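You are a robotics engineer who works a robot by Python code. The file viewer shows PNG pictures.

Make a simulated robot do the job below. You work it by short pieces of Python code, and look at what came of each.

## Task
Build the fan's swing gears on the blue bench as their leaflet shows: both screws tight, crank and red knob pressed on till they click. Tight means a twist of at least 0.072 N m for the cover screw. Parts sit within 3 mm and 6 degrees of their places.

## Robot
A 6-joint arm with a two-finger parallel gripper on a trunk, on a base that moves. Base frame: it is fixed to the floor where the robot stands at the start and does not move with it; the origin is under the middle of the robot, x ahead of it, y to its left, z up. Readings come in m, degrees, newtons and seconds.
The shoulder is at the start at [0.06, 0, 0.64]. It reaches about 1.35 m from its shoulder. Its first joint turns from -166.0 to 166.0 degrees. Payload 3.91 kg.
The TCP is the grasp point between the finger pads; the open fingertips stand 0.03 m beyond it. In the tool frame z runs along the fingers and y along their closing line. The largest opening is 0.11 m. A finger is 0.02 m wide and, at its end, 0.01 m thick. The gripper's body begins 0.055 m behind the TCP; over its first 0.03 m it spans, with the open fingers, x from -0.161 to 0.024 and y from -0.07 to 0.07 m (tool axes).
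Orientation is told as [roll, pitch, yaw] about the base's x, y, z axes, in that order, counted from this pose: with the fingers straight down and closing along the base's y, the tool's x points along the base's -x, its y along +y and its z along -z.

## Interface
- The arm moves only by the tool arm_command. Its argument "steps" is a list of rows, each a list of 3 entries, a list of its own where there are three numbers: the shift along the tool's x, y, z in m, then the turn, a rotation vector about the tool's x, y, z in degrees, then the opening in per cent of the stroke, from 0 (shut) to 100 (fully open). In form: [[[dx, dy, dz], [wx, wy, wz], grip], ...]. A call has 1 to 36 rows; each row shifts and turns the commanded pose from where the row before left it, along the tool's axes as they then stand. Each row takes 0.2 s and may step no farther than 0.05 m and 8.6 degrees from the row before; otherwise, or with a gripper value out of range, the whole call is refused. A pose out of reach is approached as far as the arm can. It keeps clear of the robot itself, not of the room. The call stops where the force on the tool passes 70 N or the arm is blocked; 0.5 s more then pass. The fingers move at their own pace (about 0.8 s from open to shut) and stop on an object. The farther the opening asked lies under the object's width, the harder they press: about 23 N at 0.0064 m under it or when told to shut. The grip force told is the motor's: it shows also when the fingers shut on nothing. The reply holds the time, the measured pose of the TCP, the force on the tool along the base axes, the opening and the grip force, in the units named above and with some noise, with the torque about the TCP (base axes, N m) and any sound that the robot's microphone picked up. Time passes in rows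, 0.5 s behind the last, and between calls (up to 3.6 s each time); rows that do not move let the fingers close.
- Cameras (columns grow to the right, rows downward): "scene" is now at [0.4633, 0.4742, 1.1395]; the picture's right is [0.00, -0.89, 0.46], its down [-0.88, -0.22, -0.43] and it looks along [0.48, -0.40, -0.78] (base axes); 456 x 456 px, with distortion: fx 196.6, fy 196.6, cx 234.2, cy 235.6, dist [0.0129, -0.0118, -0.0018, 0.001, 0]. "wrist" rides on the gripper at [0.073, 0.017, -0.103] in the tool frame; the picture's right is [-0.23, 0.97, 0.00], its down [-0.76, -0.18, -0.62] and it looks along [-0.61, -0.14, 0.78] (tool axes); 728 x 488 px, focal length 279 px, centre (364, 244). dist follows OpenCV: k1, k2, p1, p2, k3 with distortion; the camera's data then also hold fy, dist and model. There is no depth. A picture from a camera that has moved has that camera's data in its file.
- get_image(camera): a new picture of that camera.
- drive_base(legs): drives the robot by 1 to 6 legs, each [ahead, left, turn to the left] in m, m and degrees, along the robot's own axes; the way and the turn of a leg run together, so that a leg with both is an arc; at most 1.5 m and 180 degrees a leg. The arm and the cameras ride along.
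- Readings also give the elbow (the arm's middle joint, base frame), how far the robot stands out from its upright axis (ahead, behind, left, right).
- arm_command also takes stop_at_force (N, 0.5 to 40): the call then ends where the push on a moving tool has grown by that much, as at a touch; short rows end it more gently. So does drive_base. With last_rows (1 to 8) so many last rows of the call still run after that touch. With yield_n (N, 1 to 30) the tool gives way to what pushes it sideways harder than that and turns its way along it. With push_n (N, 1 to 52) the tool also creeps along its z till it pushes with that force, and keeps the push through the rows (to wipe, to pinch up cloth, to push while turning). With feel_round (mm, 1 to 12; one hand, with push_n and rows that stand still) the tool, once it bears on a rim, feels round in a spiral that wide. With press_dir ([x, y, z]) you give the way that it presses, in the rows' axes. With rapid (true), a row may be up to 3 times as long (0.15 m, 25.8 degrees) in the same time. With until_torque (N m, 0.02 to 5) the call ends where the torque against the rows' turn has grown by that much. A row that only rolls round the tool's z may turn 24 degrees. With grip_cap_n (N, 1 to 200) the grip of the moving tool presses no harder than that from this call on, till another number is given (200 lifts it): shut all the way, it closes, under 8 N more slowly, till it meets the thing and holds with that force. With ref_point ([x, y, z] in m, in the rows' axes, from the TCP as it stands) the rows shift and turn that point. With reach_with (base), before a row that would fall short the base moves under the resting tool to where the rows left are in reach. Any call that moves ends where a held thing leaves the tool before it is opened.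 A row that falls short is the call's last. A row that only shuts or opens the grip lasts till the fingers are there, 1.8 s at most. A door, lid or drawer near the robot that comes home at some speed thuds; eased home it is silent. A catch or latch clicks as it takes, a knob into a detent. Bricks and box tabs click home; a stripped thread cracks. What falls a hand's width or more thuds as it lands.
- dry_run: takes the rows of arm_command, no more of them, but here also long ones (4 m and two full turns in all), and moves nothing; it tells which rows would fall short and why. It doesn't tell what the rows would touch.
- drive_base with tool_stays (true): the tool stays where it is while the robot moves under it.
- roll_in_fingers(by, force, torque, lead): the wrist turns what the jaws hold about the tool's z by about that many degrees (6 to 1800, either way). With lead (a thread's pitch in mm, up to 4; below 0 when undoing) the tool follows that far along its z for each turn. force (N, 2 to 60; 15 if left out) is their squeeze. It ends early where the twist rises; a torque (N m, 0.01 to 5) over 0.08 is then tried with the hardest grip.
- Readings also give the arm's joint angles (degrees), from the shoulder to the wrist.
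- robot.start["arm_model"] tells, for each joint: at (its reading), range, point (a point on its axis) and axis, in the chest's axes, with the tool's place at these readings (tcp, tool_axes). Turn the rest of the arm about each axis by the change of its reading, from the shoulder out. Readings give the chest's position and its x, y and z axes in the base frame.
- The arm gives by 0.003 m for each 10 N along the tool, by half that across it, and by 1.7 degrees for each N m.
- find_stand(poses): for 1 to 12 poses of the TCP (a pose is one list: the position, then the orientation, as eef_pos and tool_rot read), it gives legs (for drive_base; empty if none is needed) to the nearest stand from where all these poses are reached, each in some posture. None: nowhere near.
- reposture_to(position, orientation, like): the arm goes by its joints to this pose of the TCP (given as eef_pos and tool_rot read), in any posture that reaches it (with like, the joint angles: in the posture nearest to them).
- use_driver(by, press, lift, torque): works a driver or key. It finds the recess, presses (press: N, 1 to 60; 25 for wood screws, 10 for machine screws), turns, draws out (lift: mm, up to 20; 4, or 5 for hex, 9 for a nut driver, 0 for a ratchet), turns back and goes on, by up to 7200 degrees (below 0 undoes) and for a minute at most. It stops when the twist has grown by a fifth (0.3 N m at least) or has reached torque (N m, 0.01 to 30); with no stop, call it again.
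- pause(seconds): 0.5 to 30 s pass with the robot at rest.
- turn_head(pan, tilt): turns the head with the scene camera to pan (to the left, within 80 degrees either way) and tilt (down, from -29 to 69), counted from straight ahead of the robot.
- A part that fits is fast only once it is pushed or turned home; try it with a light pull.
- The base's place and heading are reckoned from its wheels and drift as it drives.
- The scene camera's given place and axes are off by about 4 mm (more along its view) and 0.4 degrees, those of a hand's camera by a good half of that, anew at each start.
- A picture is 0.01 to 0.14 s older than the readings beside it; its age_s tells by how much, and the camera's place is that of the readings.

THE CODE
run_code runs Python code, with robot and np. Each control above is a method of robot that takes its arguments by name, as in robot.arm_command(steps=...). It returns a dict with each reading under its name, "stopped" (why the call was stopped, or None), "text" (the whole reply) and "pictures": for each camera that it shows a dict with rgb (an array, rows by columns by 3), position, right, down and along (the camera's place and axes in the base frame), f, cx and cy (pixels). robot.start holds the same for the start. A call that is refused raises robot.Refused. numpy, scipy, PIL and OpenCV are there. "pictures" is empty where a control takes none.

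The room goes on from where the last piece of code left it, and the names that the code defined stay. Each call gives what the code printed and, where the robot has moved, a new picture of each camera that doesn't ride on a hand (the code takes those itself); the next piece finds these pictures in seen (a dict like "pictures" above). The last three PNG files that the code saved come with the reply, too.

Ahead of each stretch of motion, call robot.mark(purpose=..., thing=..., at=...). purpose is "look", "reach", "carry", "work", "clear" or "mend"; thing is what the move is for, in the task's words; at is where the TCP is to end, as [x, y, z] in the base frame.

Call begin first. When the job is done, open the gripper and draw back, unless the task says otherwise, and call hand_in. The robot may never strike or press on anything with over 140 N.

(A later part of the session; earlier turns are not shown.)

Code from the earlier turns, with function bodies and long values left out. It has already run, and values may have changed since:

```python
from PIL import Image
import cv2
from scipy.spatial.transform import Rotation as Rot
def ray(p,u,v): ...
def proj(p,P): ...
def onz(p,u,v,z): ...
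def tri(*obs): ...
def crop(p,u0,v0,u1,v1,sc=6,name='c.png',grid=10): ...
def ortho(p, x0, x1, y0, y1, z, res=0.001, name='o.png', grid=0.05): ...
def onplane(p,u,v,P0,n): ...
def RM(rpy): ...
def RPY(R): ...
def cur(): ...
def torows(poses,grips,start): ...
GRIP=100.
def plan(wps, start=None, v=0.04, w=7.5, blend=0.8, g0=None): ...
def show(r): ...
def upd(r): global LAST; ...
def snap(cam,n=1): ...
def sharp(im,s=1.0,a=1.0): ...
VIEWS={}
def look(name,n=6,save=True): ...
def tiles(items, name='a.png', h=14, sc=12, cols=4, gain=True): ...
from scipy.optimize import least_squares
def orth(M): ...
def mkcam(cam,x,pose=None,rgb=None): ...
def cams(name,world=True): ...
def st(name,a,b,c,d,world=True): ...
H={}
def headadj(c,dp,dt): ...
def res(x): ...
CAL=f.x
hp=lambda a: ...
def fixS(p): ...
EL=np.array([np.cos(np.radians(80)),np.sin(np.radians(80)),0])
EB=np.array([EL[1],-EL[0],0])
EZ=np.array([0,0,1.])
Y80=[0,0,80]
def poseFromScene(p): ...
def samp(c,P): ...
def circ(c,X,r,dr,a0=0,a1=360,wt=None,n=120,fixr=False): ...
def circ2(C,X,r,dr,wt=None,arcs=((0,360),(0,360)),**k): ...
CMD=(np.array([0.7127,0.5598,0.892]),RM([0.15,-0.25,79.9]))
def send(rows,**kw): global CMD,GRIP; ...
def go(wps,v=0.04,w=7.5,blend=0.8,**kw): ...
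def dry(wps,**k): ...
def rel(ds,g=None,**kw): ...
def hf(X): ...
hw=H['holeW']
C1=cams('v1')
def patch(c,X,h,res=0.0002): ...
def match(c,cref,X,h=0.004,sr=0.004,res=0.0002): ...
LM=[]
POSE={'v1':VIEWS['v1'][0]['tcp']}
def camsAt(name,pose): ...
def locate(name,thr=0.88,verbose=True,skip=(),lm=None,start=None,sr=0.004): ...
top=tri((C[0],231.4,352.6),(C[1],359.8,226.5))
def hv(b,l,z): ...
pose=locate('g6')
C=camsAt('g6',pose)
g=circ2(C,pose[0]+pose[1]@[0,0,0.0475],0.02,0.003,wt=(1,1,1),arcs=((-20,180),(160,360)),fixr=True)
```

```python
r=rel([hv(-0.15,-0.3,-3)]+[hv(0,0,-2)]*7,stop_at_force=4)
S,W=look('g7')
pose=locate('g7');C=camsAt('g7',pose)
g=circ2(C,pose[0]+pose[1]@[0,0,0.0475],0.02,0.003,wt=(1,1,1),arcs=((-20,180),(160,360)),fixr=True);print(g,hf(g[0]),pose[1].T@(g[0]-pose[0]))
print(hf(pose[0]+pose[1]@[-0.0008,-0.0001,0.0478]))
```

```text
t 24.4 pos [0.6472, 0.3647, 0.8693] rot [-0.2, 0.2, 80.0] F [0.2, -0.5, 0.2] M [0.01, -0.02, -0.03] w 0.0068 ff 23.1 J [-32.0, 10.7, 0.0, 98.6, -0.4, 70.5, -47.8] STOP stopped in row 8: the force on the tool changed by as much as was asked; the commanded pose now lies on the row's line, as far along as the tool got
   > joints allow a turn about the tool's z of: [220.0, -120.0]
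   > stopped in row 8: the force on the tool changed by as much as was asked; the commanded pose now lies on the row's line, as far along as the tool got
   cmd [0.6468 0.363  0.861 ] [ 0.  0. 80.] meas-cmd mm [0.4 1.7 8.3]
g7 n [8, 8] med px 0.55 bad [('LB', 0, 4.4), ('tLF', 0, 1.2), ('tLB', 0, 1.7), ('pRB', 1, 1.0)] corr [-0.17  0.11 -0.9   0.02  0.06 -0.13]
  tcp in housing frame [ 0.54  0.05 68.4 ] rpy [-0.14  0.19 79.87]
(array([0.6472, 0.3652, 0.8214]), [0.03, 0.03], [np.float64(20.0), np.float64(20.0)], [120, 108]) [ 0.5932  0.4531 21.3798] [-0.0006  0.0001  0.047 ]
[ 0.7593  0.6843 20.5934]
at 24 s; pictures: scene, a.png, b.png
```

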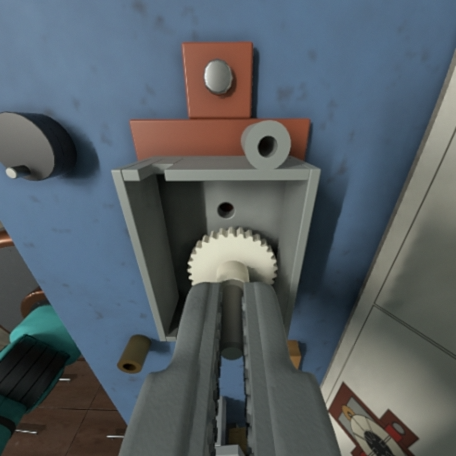

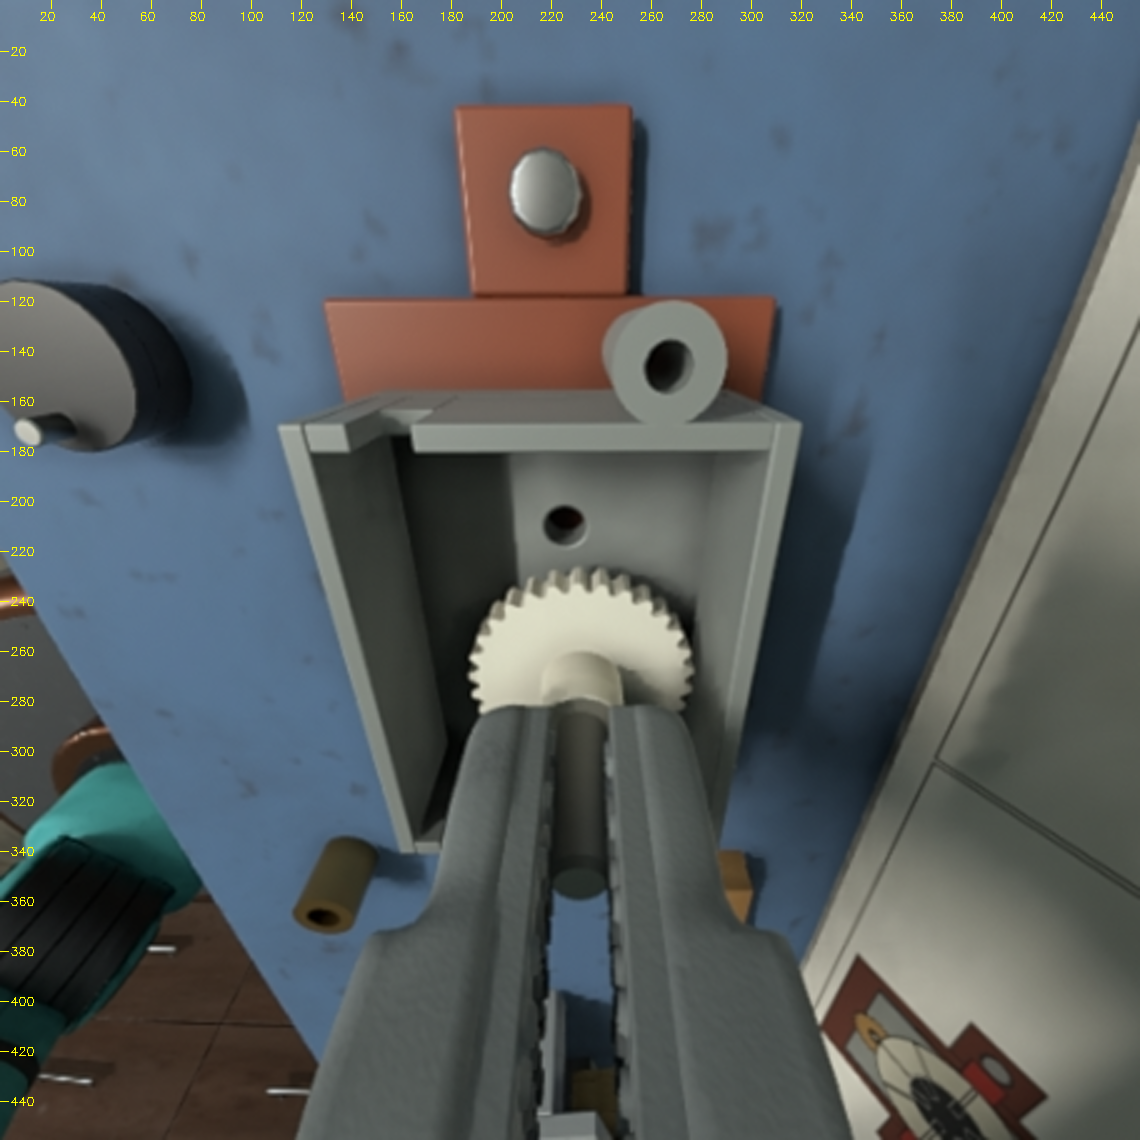

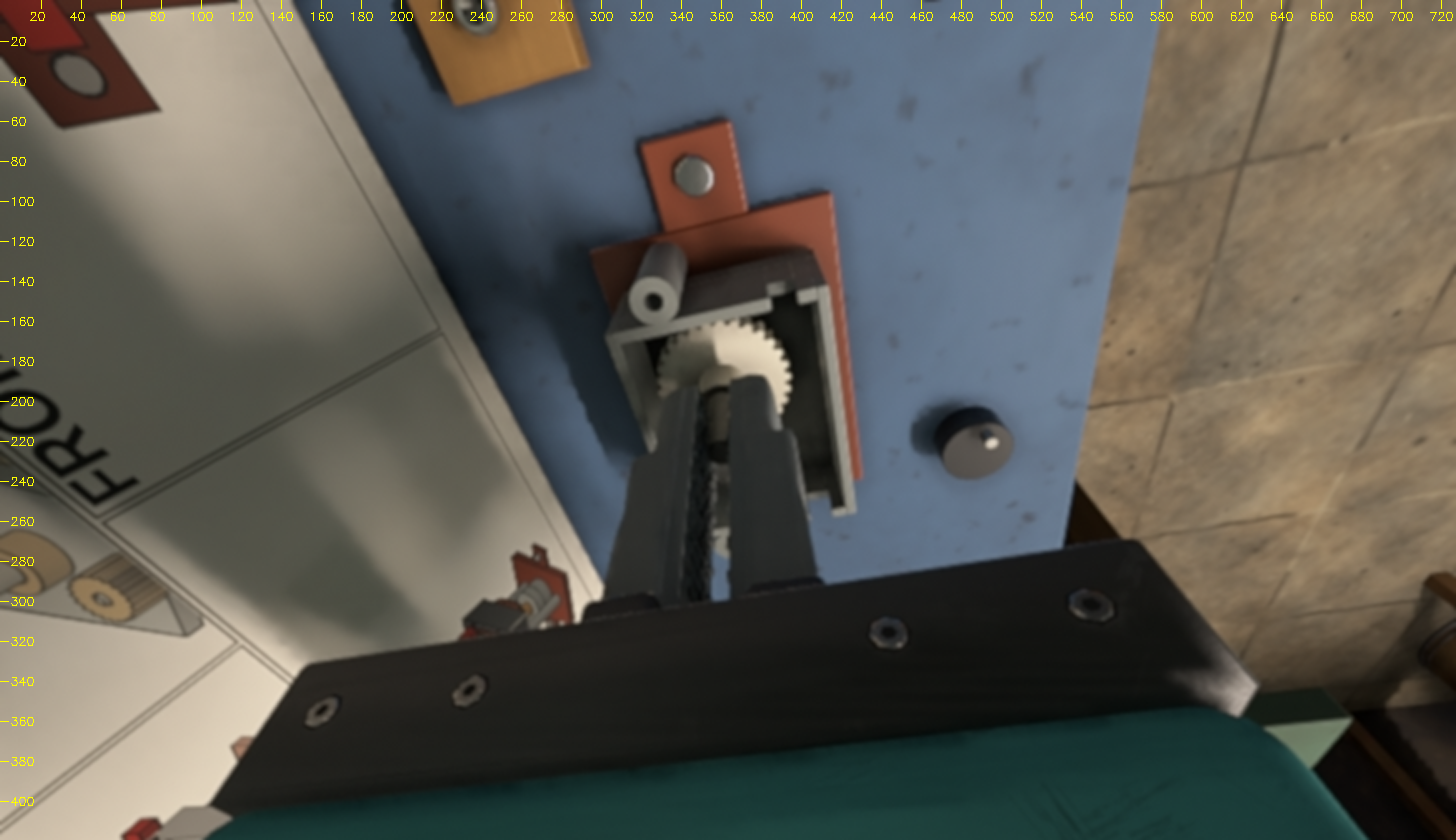

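```python
CMD=(np.array([0.6468,0.363,0.8682]),RM(Y80))
robot.mark(purpose='clear',thing='white gear',at=[0.6475,0.368,0.903])
send([[[0,0,0],[0,0,0],22]]+plan([([0.6468,0.363,0.893],Y80,22),([0.6485,0.372,0.906],Y80,22)],CMD,0.016)[0])
S,W=look('g8')
LM=[l for l in LM if not(l[0]=='LB' and l[2]==0)]
pose=locate('g8');C=camsAt('g8',pose)
g=circ2(C,H['holeW']+[0,0,0.010],0.02,0.003,wt=(1,1,1));print(g,hf(g[0]))
def hp(b,l,z): X=H['holeW']+(b*EB+l*EL)*1e-3;X[2]=0.8+z*1e-3;return X
tiles([(c,*proj(c,hp(0,0,57)),'top') for c in C],'c.png',h=20,sc=10,cols=2)
```

```text
t 26.1 pos [0.6474, 0.3713, 0.9053] rot [-0.2, 0.4, 79.9] F [-0.1, 0.8, 0.0] M [-0.01, -0.01, -0.01] w 0.0245 ff 0.0 J [-32.5, 10.4, 0.0, 95.0, -0.4, 74.5, -47.3] STOP None
   > joints allow a turn about the tool's z of: [220.0, -120.0]
   cmd [0.6485 0.372  0.906 ] [ 0.  0. 80.] meas-cmd mm [-1.1 -0.7 -0.7]
g8 n [8, 10] med px 0.14 bad [('holeY', 1, 1.6)] corr [0.71 1.36 0.16 0.09 0.08 0.02]
  tcp in housing frame [  0.23   7.97 105.46] rpy [-0.11  0.33 79.92]
(array([0.6471, 0.365 , 0.8208]), [0.01, 0.01], [np.float64(19.9), np.float64(19.97)], [109, 109]) [ 0.5723  0.2915 20.7782]
at 26 s; pictures: scene, a.png, b.png, c.png
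```

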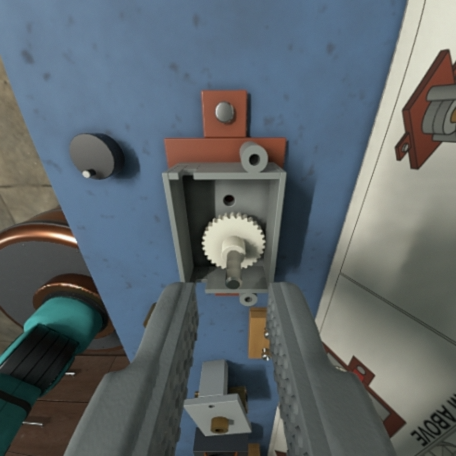

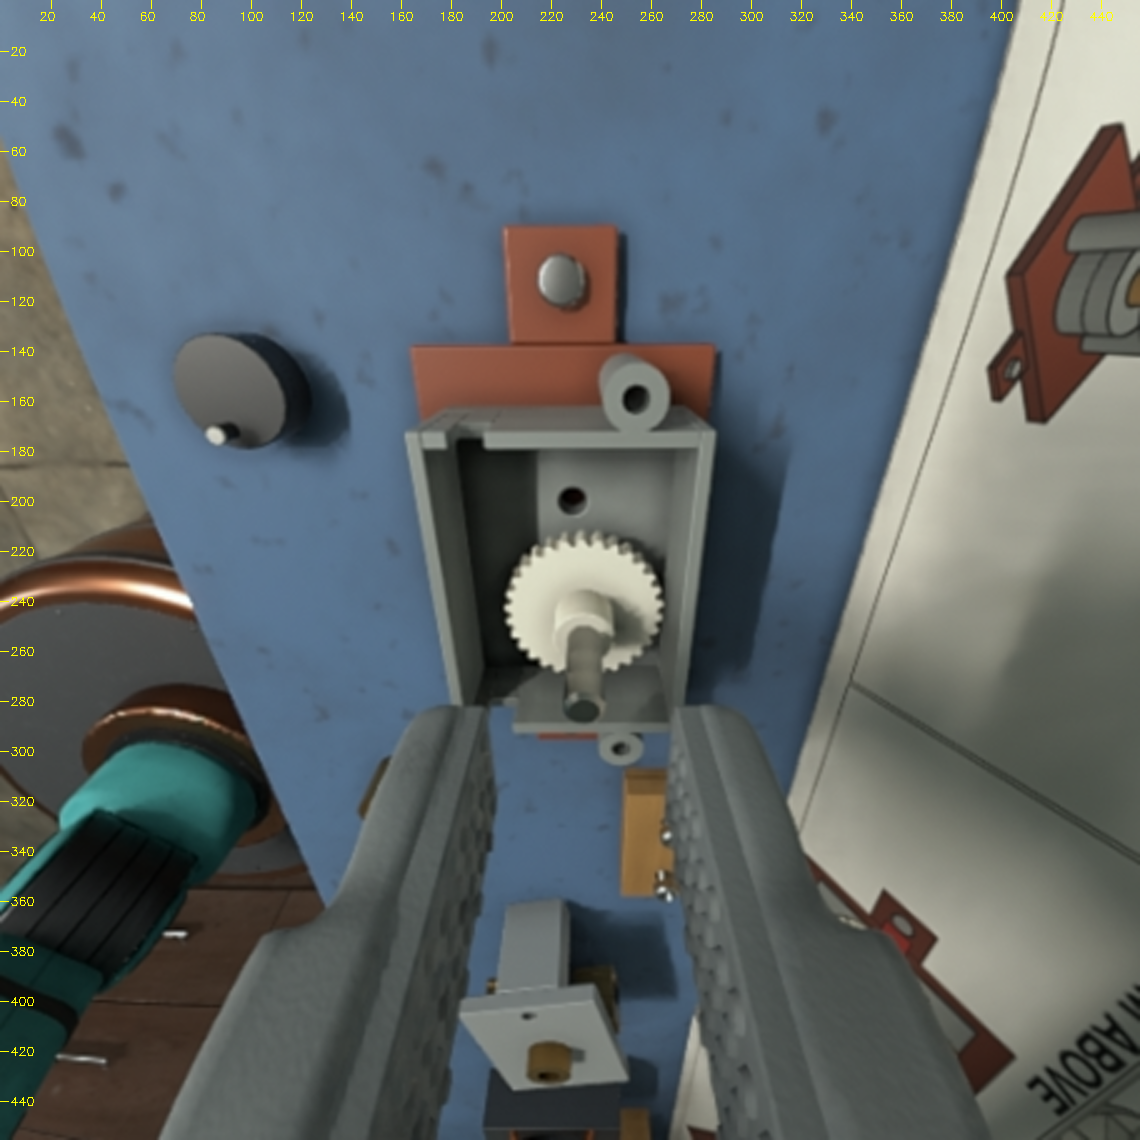

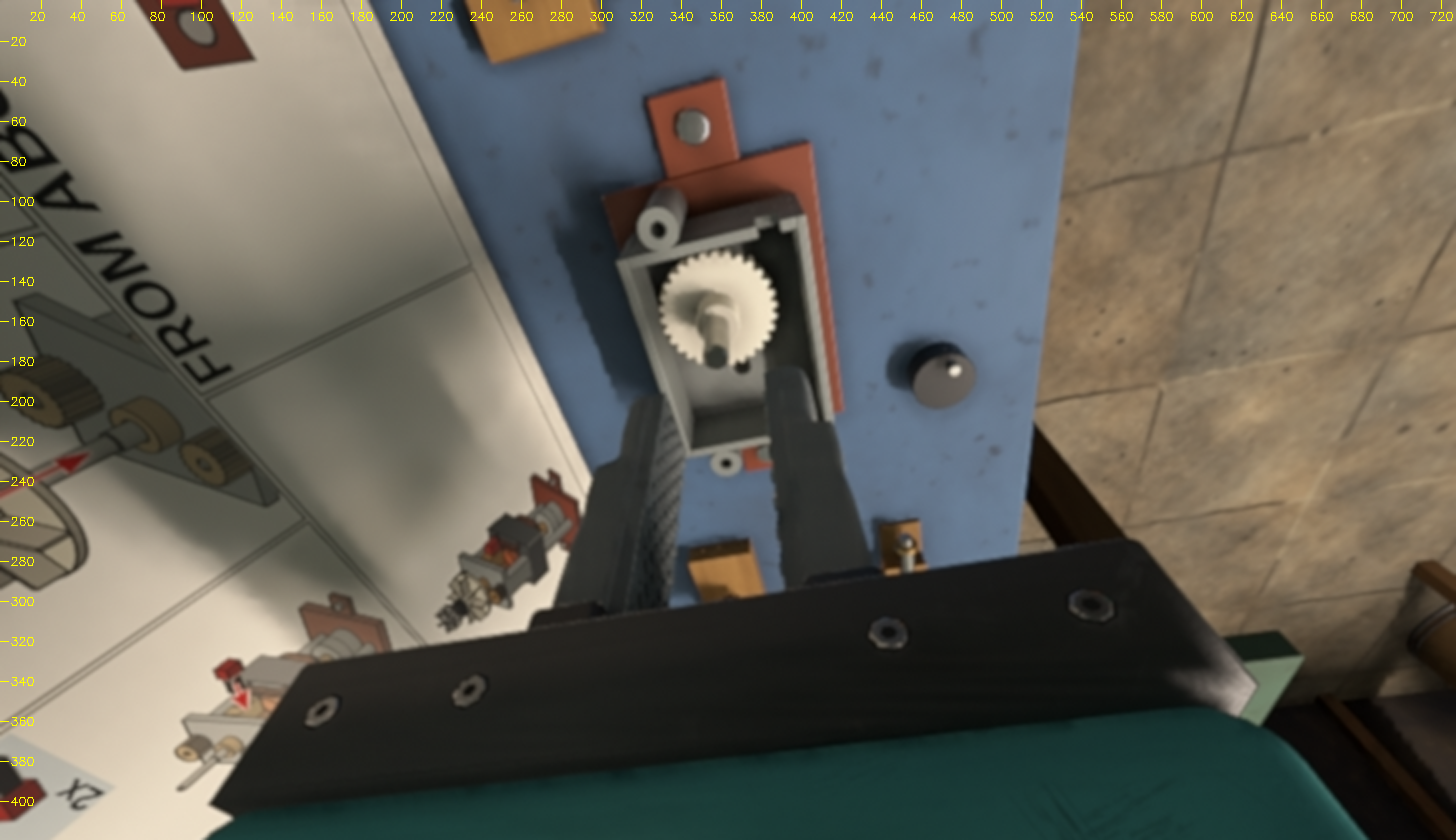

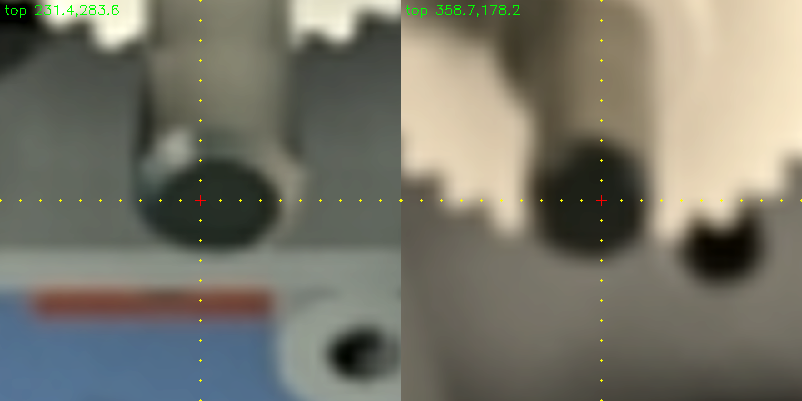

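```python
robot.mark(purpose='reach',thing='yellow gear',at=[0.7047,0.5136,0.875])
go([([0.7047,0.5136,0.915],Y80,20),([0.7047,0.5136,0.878],Y80,20)],v=0.028,blend=0.7)
S,W=look('y1')
C=cams('y1');pose=cur()
g=circ2(C,[0.7047,0.5136,0.832],0.0128,0.003,wt=(1,1,-1),fixr=True);print(g,pose[1].T@(g[0]-pose[0]))
tiles([(c,*proj(c,g[0]+[0,0,0.0346]),'top') for c in C],'c.png',h=20,sc=10,cols=2)
```

```text
t 28.2 pos [0.7041, 0.5143, 0.877] rot [-0.2, 0.1, 79.9] F [-0.4, 0.1, 0.5] M [-0.03, -0.01, 0.02] w 0.0219 ff 0.1 J [-38.7, 23.2, 0.0, 80.0, -0.1, 76.5, -41.2] STOP None
   > joints allow a turn about the tool's z of: [210.0, -130.0]
   cmd [0.7047 0.5136 0.878 ] [ 0.  0. 80.] meas-cmd mm [-0.6  0.7 -1. ]
(array([0.7055, 0.5129, 0.8318]), [0.23, 0.23], [np.float64(12.8), np.float64(12.8)], [99, 91]) [ 0.001  -0.0014  0.0452]
at 28 s; pictures: scene, a.png, b.png, c.png
```

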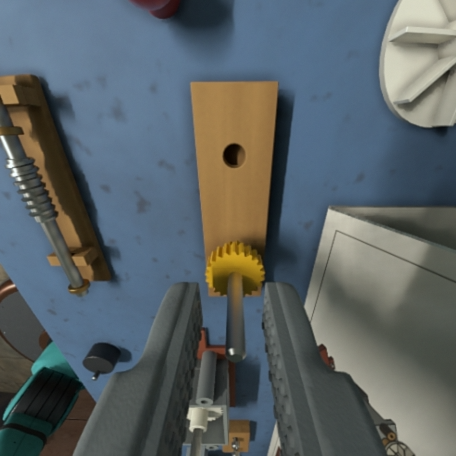

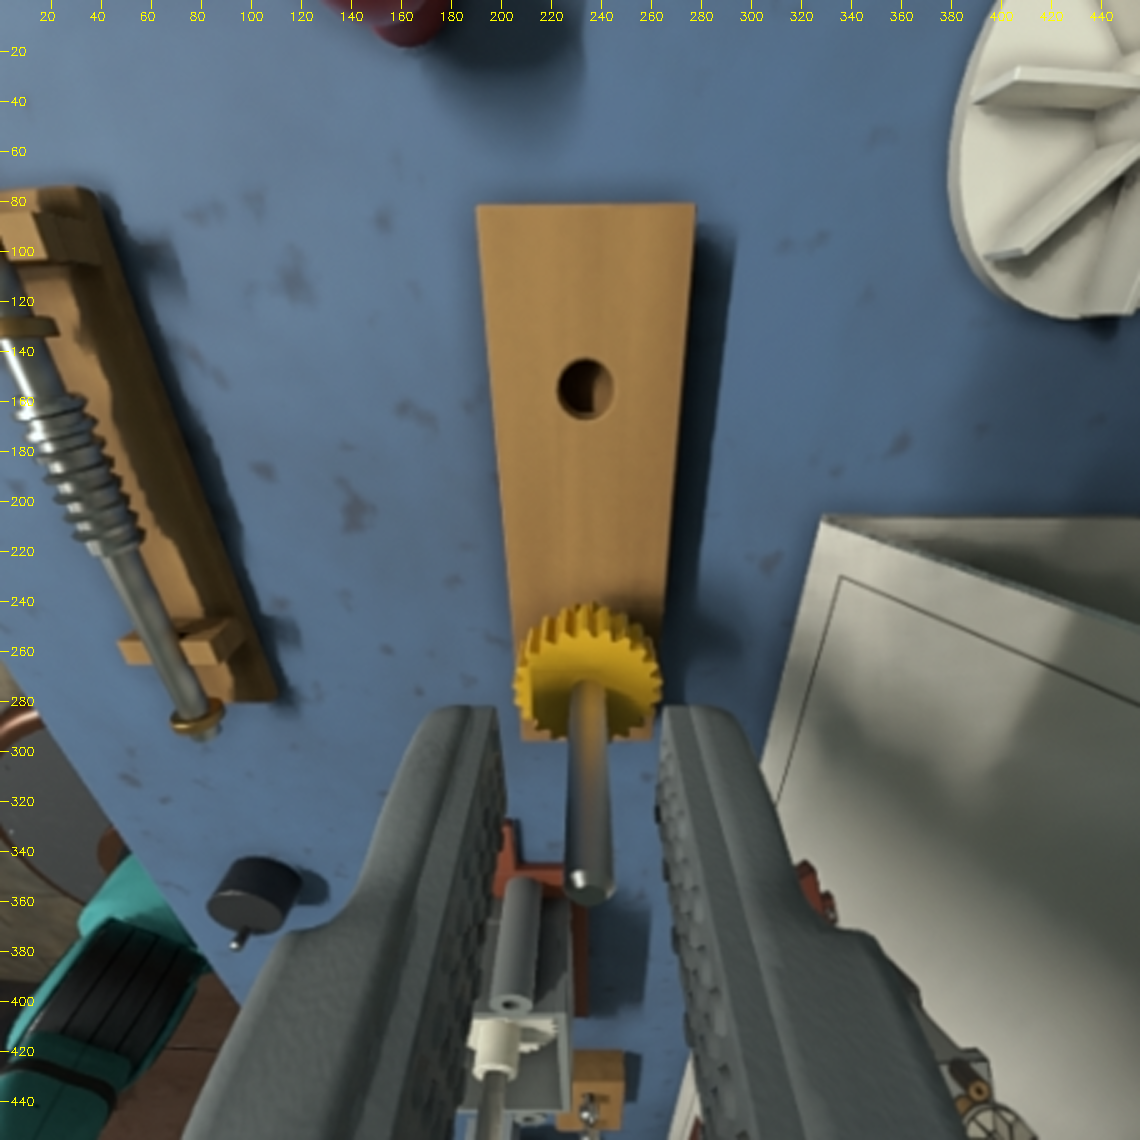

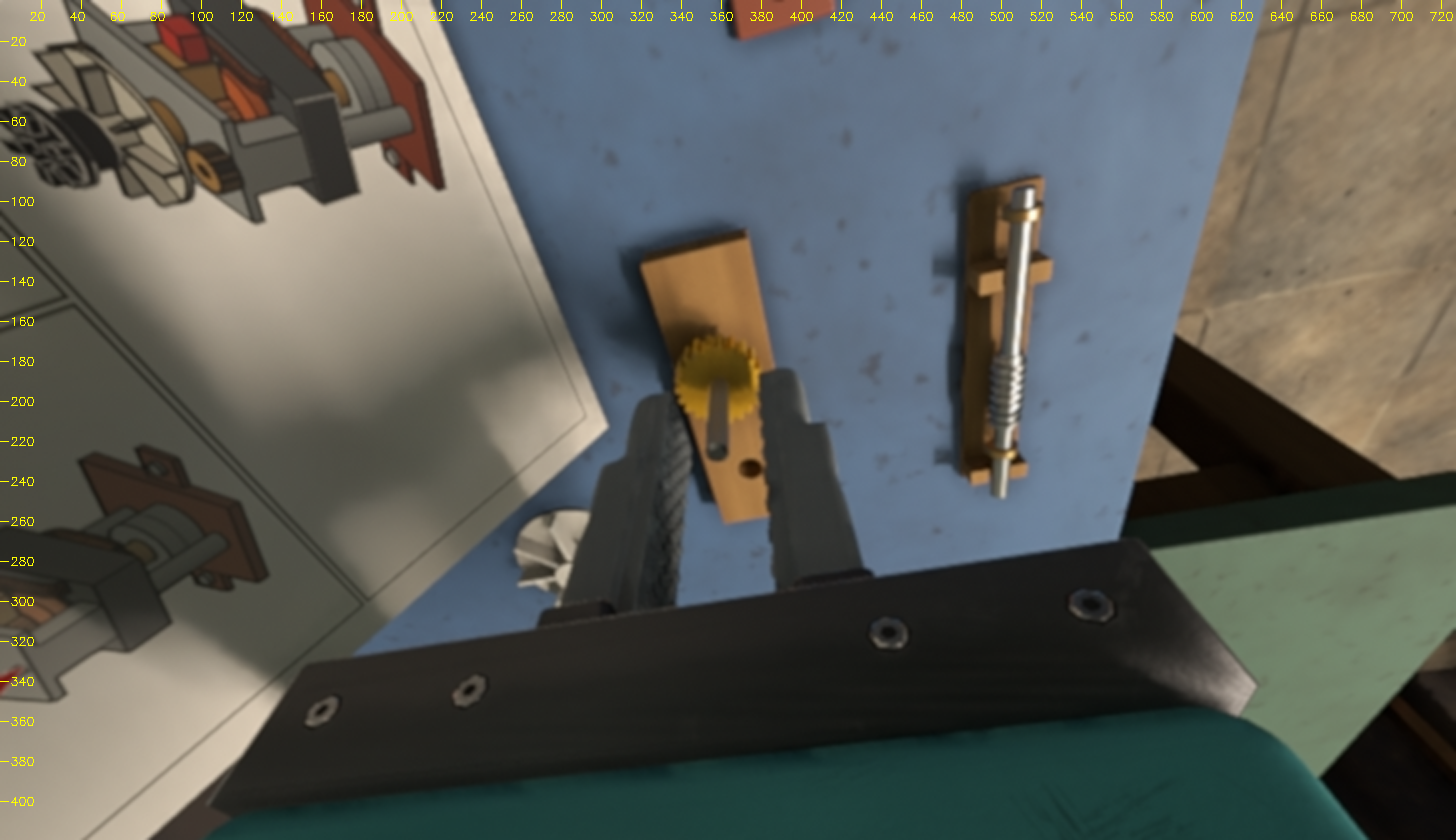

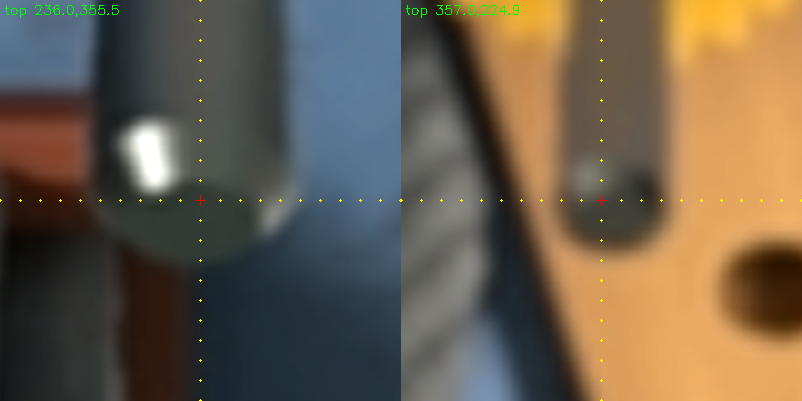

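```python
send([[[0.001,-0.0011,0.001],[0,0,0],20],[[0,0,0],[0,0,0],0]])
robot.mark(purpose='carry',thing='yellow gear',at=[0.649,0.391,0.876])
p=CMD[0];hy=H['holeY']
go([(p+[0,0,0.05],Y80,0),([hy[0],hy[1]-0.0012,0.927],Y80,0),([hy[0],hy[1]-0.0012,0.895],Y80,0)],v=0.02,blend=0.7)
S,W=look('y2')
pose=locate('y2');C=camsAt('y2',pose)
g=circ2(C,pose[0]+pose[1]@[0,0,0.0442],0.0128,0.002,wt=(1,1,-2),arcs=((-20,180),(160,360)),fixr=True);print(g,hf(g[0]),pose[1].T@(g[0]-pose[0]))
def over(c,curves,u0,v0,u1,v1,sc=8,gam=1.0):
    im=crop(c,u0,v0,u1,v1,sc,None,10)
    if gam!=1: im=(255*(im/255.)**gam).astype('u1')
    for P in curves:
        uv=(proj(c,np.array(P)).reshape(-1,2)-[max(0,int(u0)),max(0,int(v0))]+0.5)*sc-0.5
        for q in uv: cv2.circle(im,(int(round(q[0])),int(round(q[1]))),1,(255,0,255),-1)
    return im
def ring(X,r,n=40,a=np.array([1.,0,0]),b=np.array([0,1.,0])):
    t=np.linspace(0,2*np.pi,n,endpoint=False);return np.vstack([X+r*(np.outer(np.cos(t),a)+np.outer(np.sin(t),b)),X[None]])
def over2(C,curves,X,h=45,sc=8,name='c.png',gam=1.0):
    ims=[]
    for c in C:
        u,v=np.round(proj(c,X)).astype(int);u=int(np.clip(u,h,c['rgb'].shape[1]-h));v=int(np.clip(v,h,c['rgb'].shape[0]-h));ims.append(over(c,curves,u-h,v-h,u+h,v+h,sc,gam))
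    Image.fromarray(np.hstack(ims)).save(name)
T=lambda x,y,z:pose[0]+pose[1]@(np.array([x,y,z])*1e-3)
over2(C,[ring(T(0,0,44.2),0.0137),ring(T(0,0,9.6),0.0024,12)],T(0,0,30),h=70,sc=5)
```

```text
t 28.8 pos [0.7057, 0.5136, 0.8776] rot [-0.1, 0.1, 79.9] F [-0.6, -0.1, 0.7] M [-0.02, -0.02, 0.03] w 0.0047 ff 23.2 J [-38.6, 23.2, 0.0, 79.9, -0.1, 76.5, -41.3] STOP None
   > joints allow a turn about the tool's z of: [210.0, -130.0]
   cmd [0.7056 0.5124 0.877 ] [ 0.  0. 80.] meas-cmd mm [0.1 1.2 0.6]
t 31.7 pos [0.6506, 0.39, 0.894] rot [-0.2, 0.1, 79.9] F [0.3, -0.3, -0.9] M [0.0, 0.0, -0.01] w 0.0047 ff 22.4 J [-33.5, 11.7, 0.0, 94.6, -0.1, 73.5, -46.4] STOP None
   > joints allow a turn about the tool's z of: [210.0, -120.0]
   cmd [0.649 0.39  0.895] [ 0.  0. 80.] meas-cmd mm [ 1.6  0.  -1. ]
y2 n [7, 7] med px 0.22 bad [('pLB', 0, 0.9)] corr [ 0.24  0.59 -0.19  0.02  0.22  0.02]
  tcp in housing frame [-0.18 26.1  93.81] rpy [ 0.02  0.12 79.92]
(array([0.6509, 0.3907, 0.8486]), [0.19, 0.19], [np.float64(12.8), np.float64(12.8)], [115, 108]) [-0.1535 26.1911 48.5787] [-0.0002 -0.      0.0452]
at 32 s; pictures: scene, a.png, b.png, c.png
```

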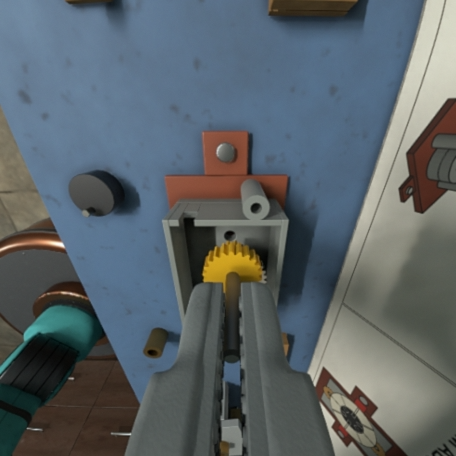

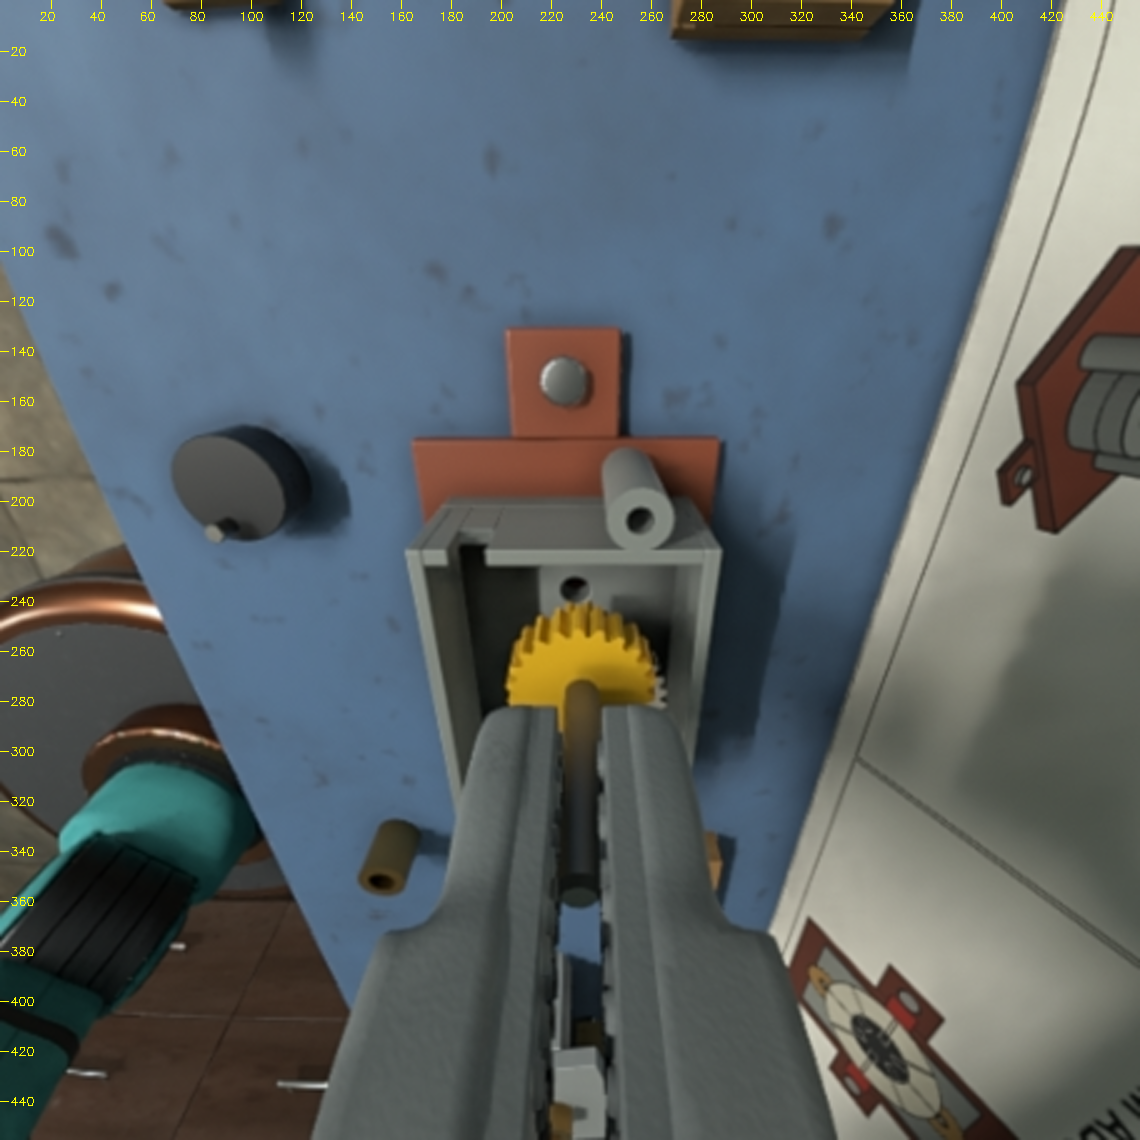

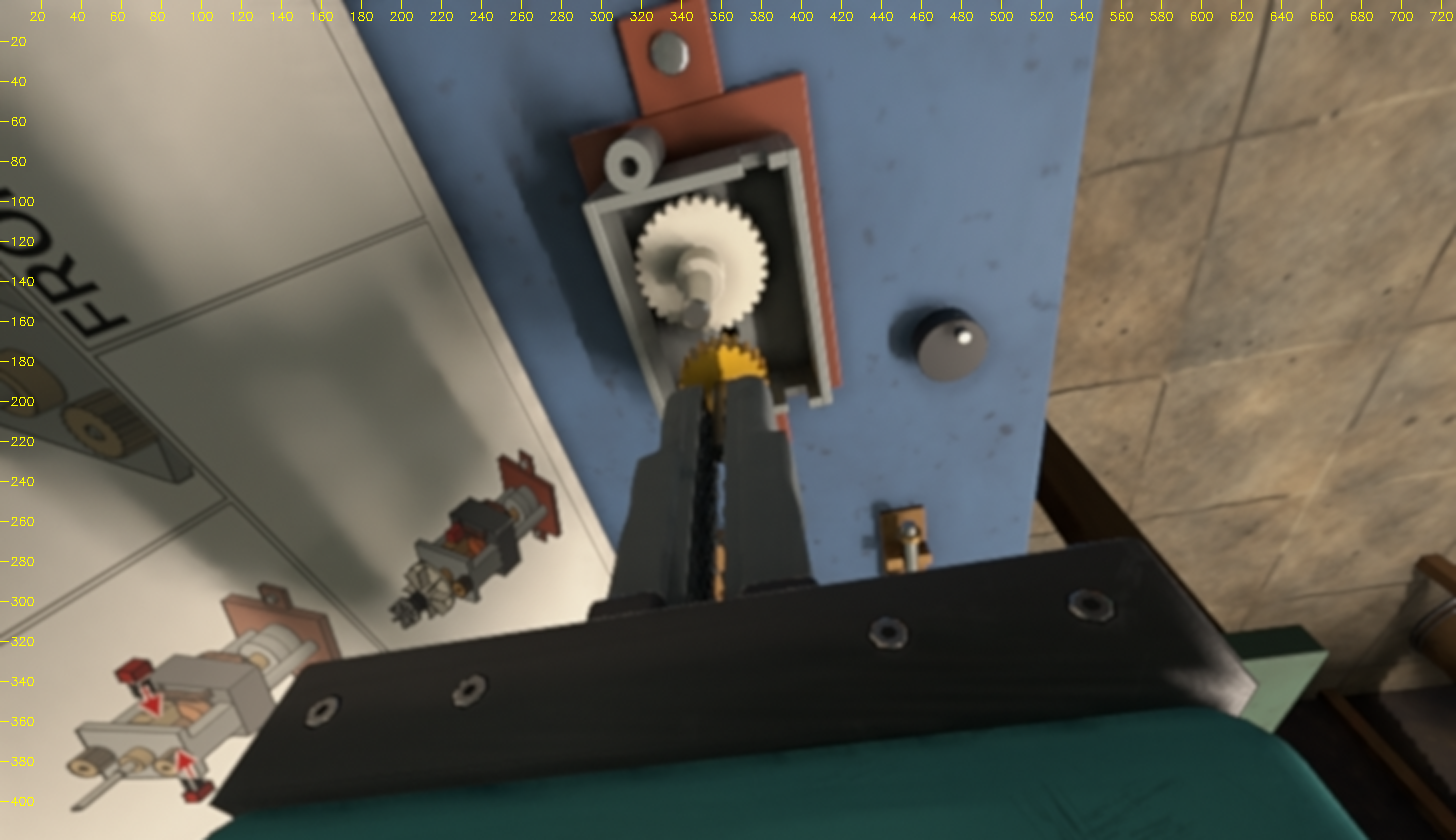

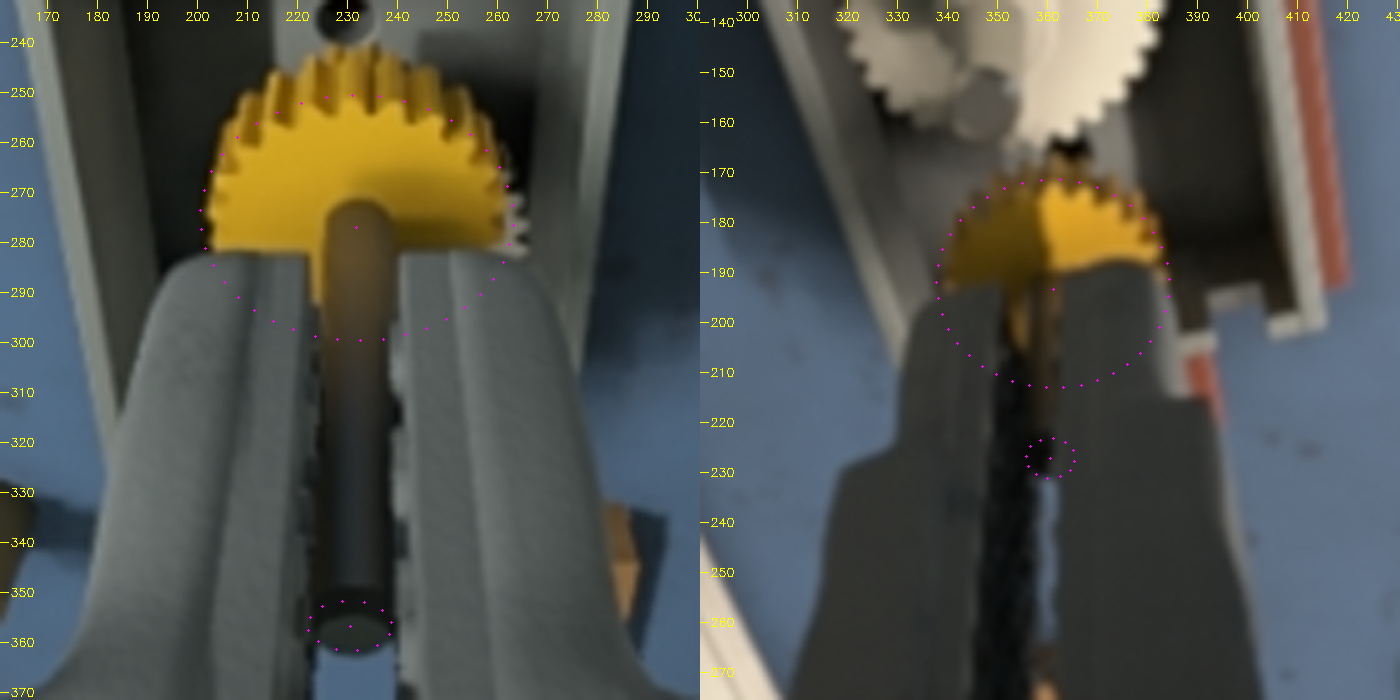

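```python
C7=camsAt('g7',POSE['g7'])
print(hf(circ(C7[0],H['holeY'],0.0036,0.0012)[0]),circ(C7[0],H['holeY'],0.0036,0.0012)[1])
rel([hv(-1.5,0.2,-3),hv(0,0,-3)])
S,W=look('y3',save=False)
pose=locate('y3');C=camsAt('y3',pose)
print(hf(T(-0.1,0,72)))
Image.fromarray(over(C7[0],[ring(hp(-1.8,26.4,10.7),0.0036)],205,190,245,230,16)).save('c.png')
```

```text
[-2.1231 26.0476 10.8018] 0.003623078506439657
t 32.5 pos [0.6499, 0.3903, 0.8879] rot [-0.1, 0.1, 79.9] F [-0.1, 0.4, 0.8] M [0.01, 0.0, 0.01] w 0.0047 ff 22.5 J [-33.6, 11.7, 0.0, 95.1, -0.1, 73.0, -46.3] STOP None
   > joints allow a turn about the tool's z of: [210.0, -120.0]
   cmd [0.6475 0.3904 0.889 ] [ 0.  0. 80.] meas-cmd mm [ 2.4 -0.1 -1.1]
y3 n [6, 7] med px 0.33 bad [('pLB', 0, 0.9)] corr [-0.74  0.57  1.07 -0.03  0.23  0.04]
  tcp in housing frame [-1.89 26.08 88.97] rpy [ 0.12  0.17 79.94]
[-2.0405 25.9743 16.9709]
at 32 s; pictures: scene, c.png
```

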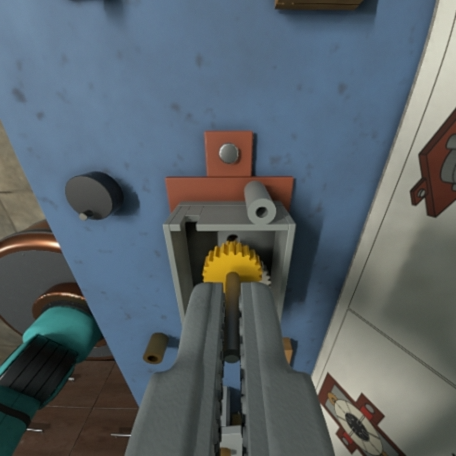

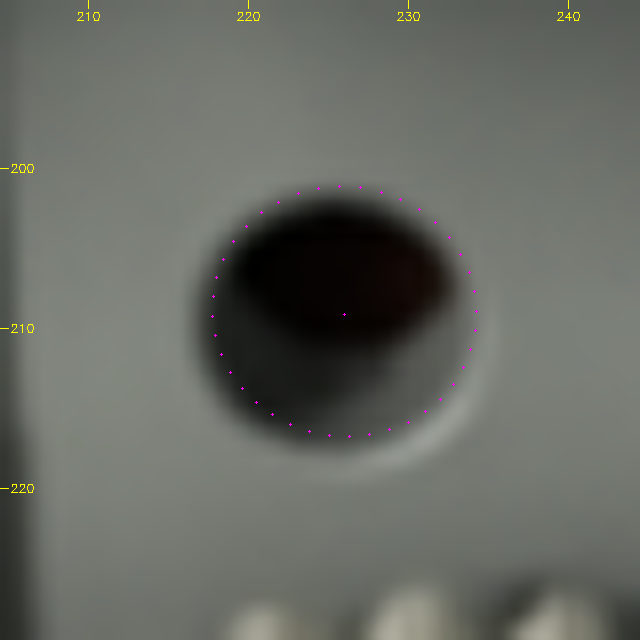

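```python
def stopdown(ds,F,**kw):
    # descend with a force stop; keep my record of the commanded pose on the row's line
    global CMD
    off=cur()[0][2]-CMD[0][2];R=CMD[1];pe=CMD[0]+np.sum(ds,0)*1e-3
    r=rel(ds,stop_at_force=F,**kw)
    if r['stopped']: CMD=(np.array([pe[0],pe[1],cur()[0][2]-off]),R)
    return r
r=stopdown([hv(0,0.1,-2)]+[hv(0,0,-2)]*8,3)
S,W=look('y4')
pose=locate('y4');C=camsAt('y4',pose)
print(hf(T(-0.1,0,45)))
over2(C,[ring(T(0,0,44.2),0.0137),ring(T(0,0,9.6),0.0024,12)],T(0,0,30),h=70,sc=5)
```

```text
t 34.7 pos [0.6487, 0.3911, 0.8773] rot [-0.2, 0.2, 79.9] F [0.4, -0.6, -0.2] M [0.0, -0.02, 0.01] w 0.0047 ff 23.3 J [-33.6, 11.9, 0.0, 96.0, -0.1, 71.8, -46.2] STOP stopped in row 9: the force on the tool changed by as much as was asked; the commanded pose now lies on the row's line, as far along as the tool got
   > joints allow a turn about the tool's z of: [210.0, -120.0]
   > stopped in row 9: the force on the tool changed by as much as was asked; the commanded pose now lies on the row's line, as far along as the tool got
   cmd [0.6476 0.3905 0.871 ] [ 0.  0. 80.] meas-cmd mm [1.1 0.6 6.3]
y4 n [6, 7] med px 0.33 bad [('pLB', 0, 1.0)] corr [ 0.21  0.45 -0.15  0.06  0.26  0.01]
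  tcp in housing frame [-2.25 26.71 77.15] rpy [ 0.07  0.19 79.91]
[-2.3059 26.662  32.1533]
at 35 s; pictures: scene, a.png, b.png, c.png
```

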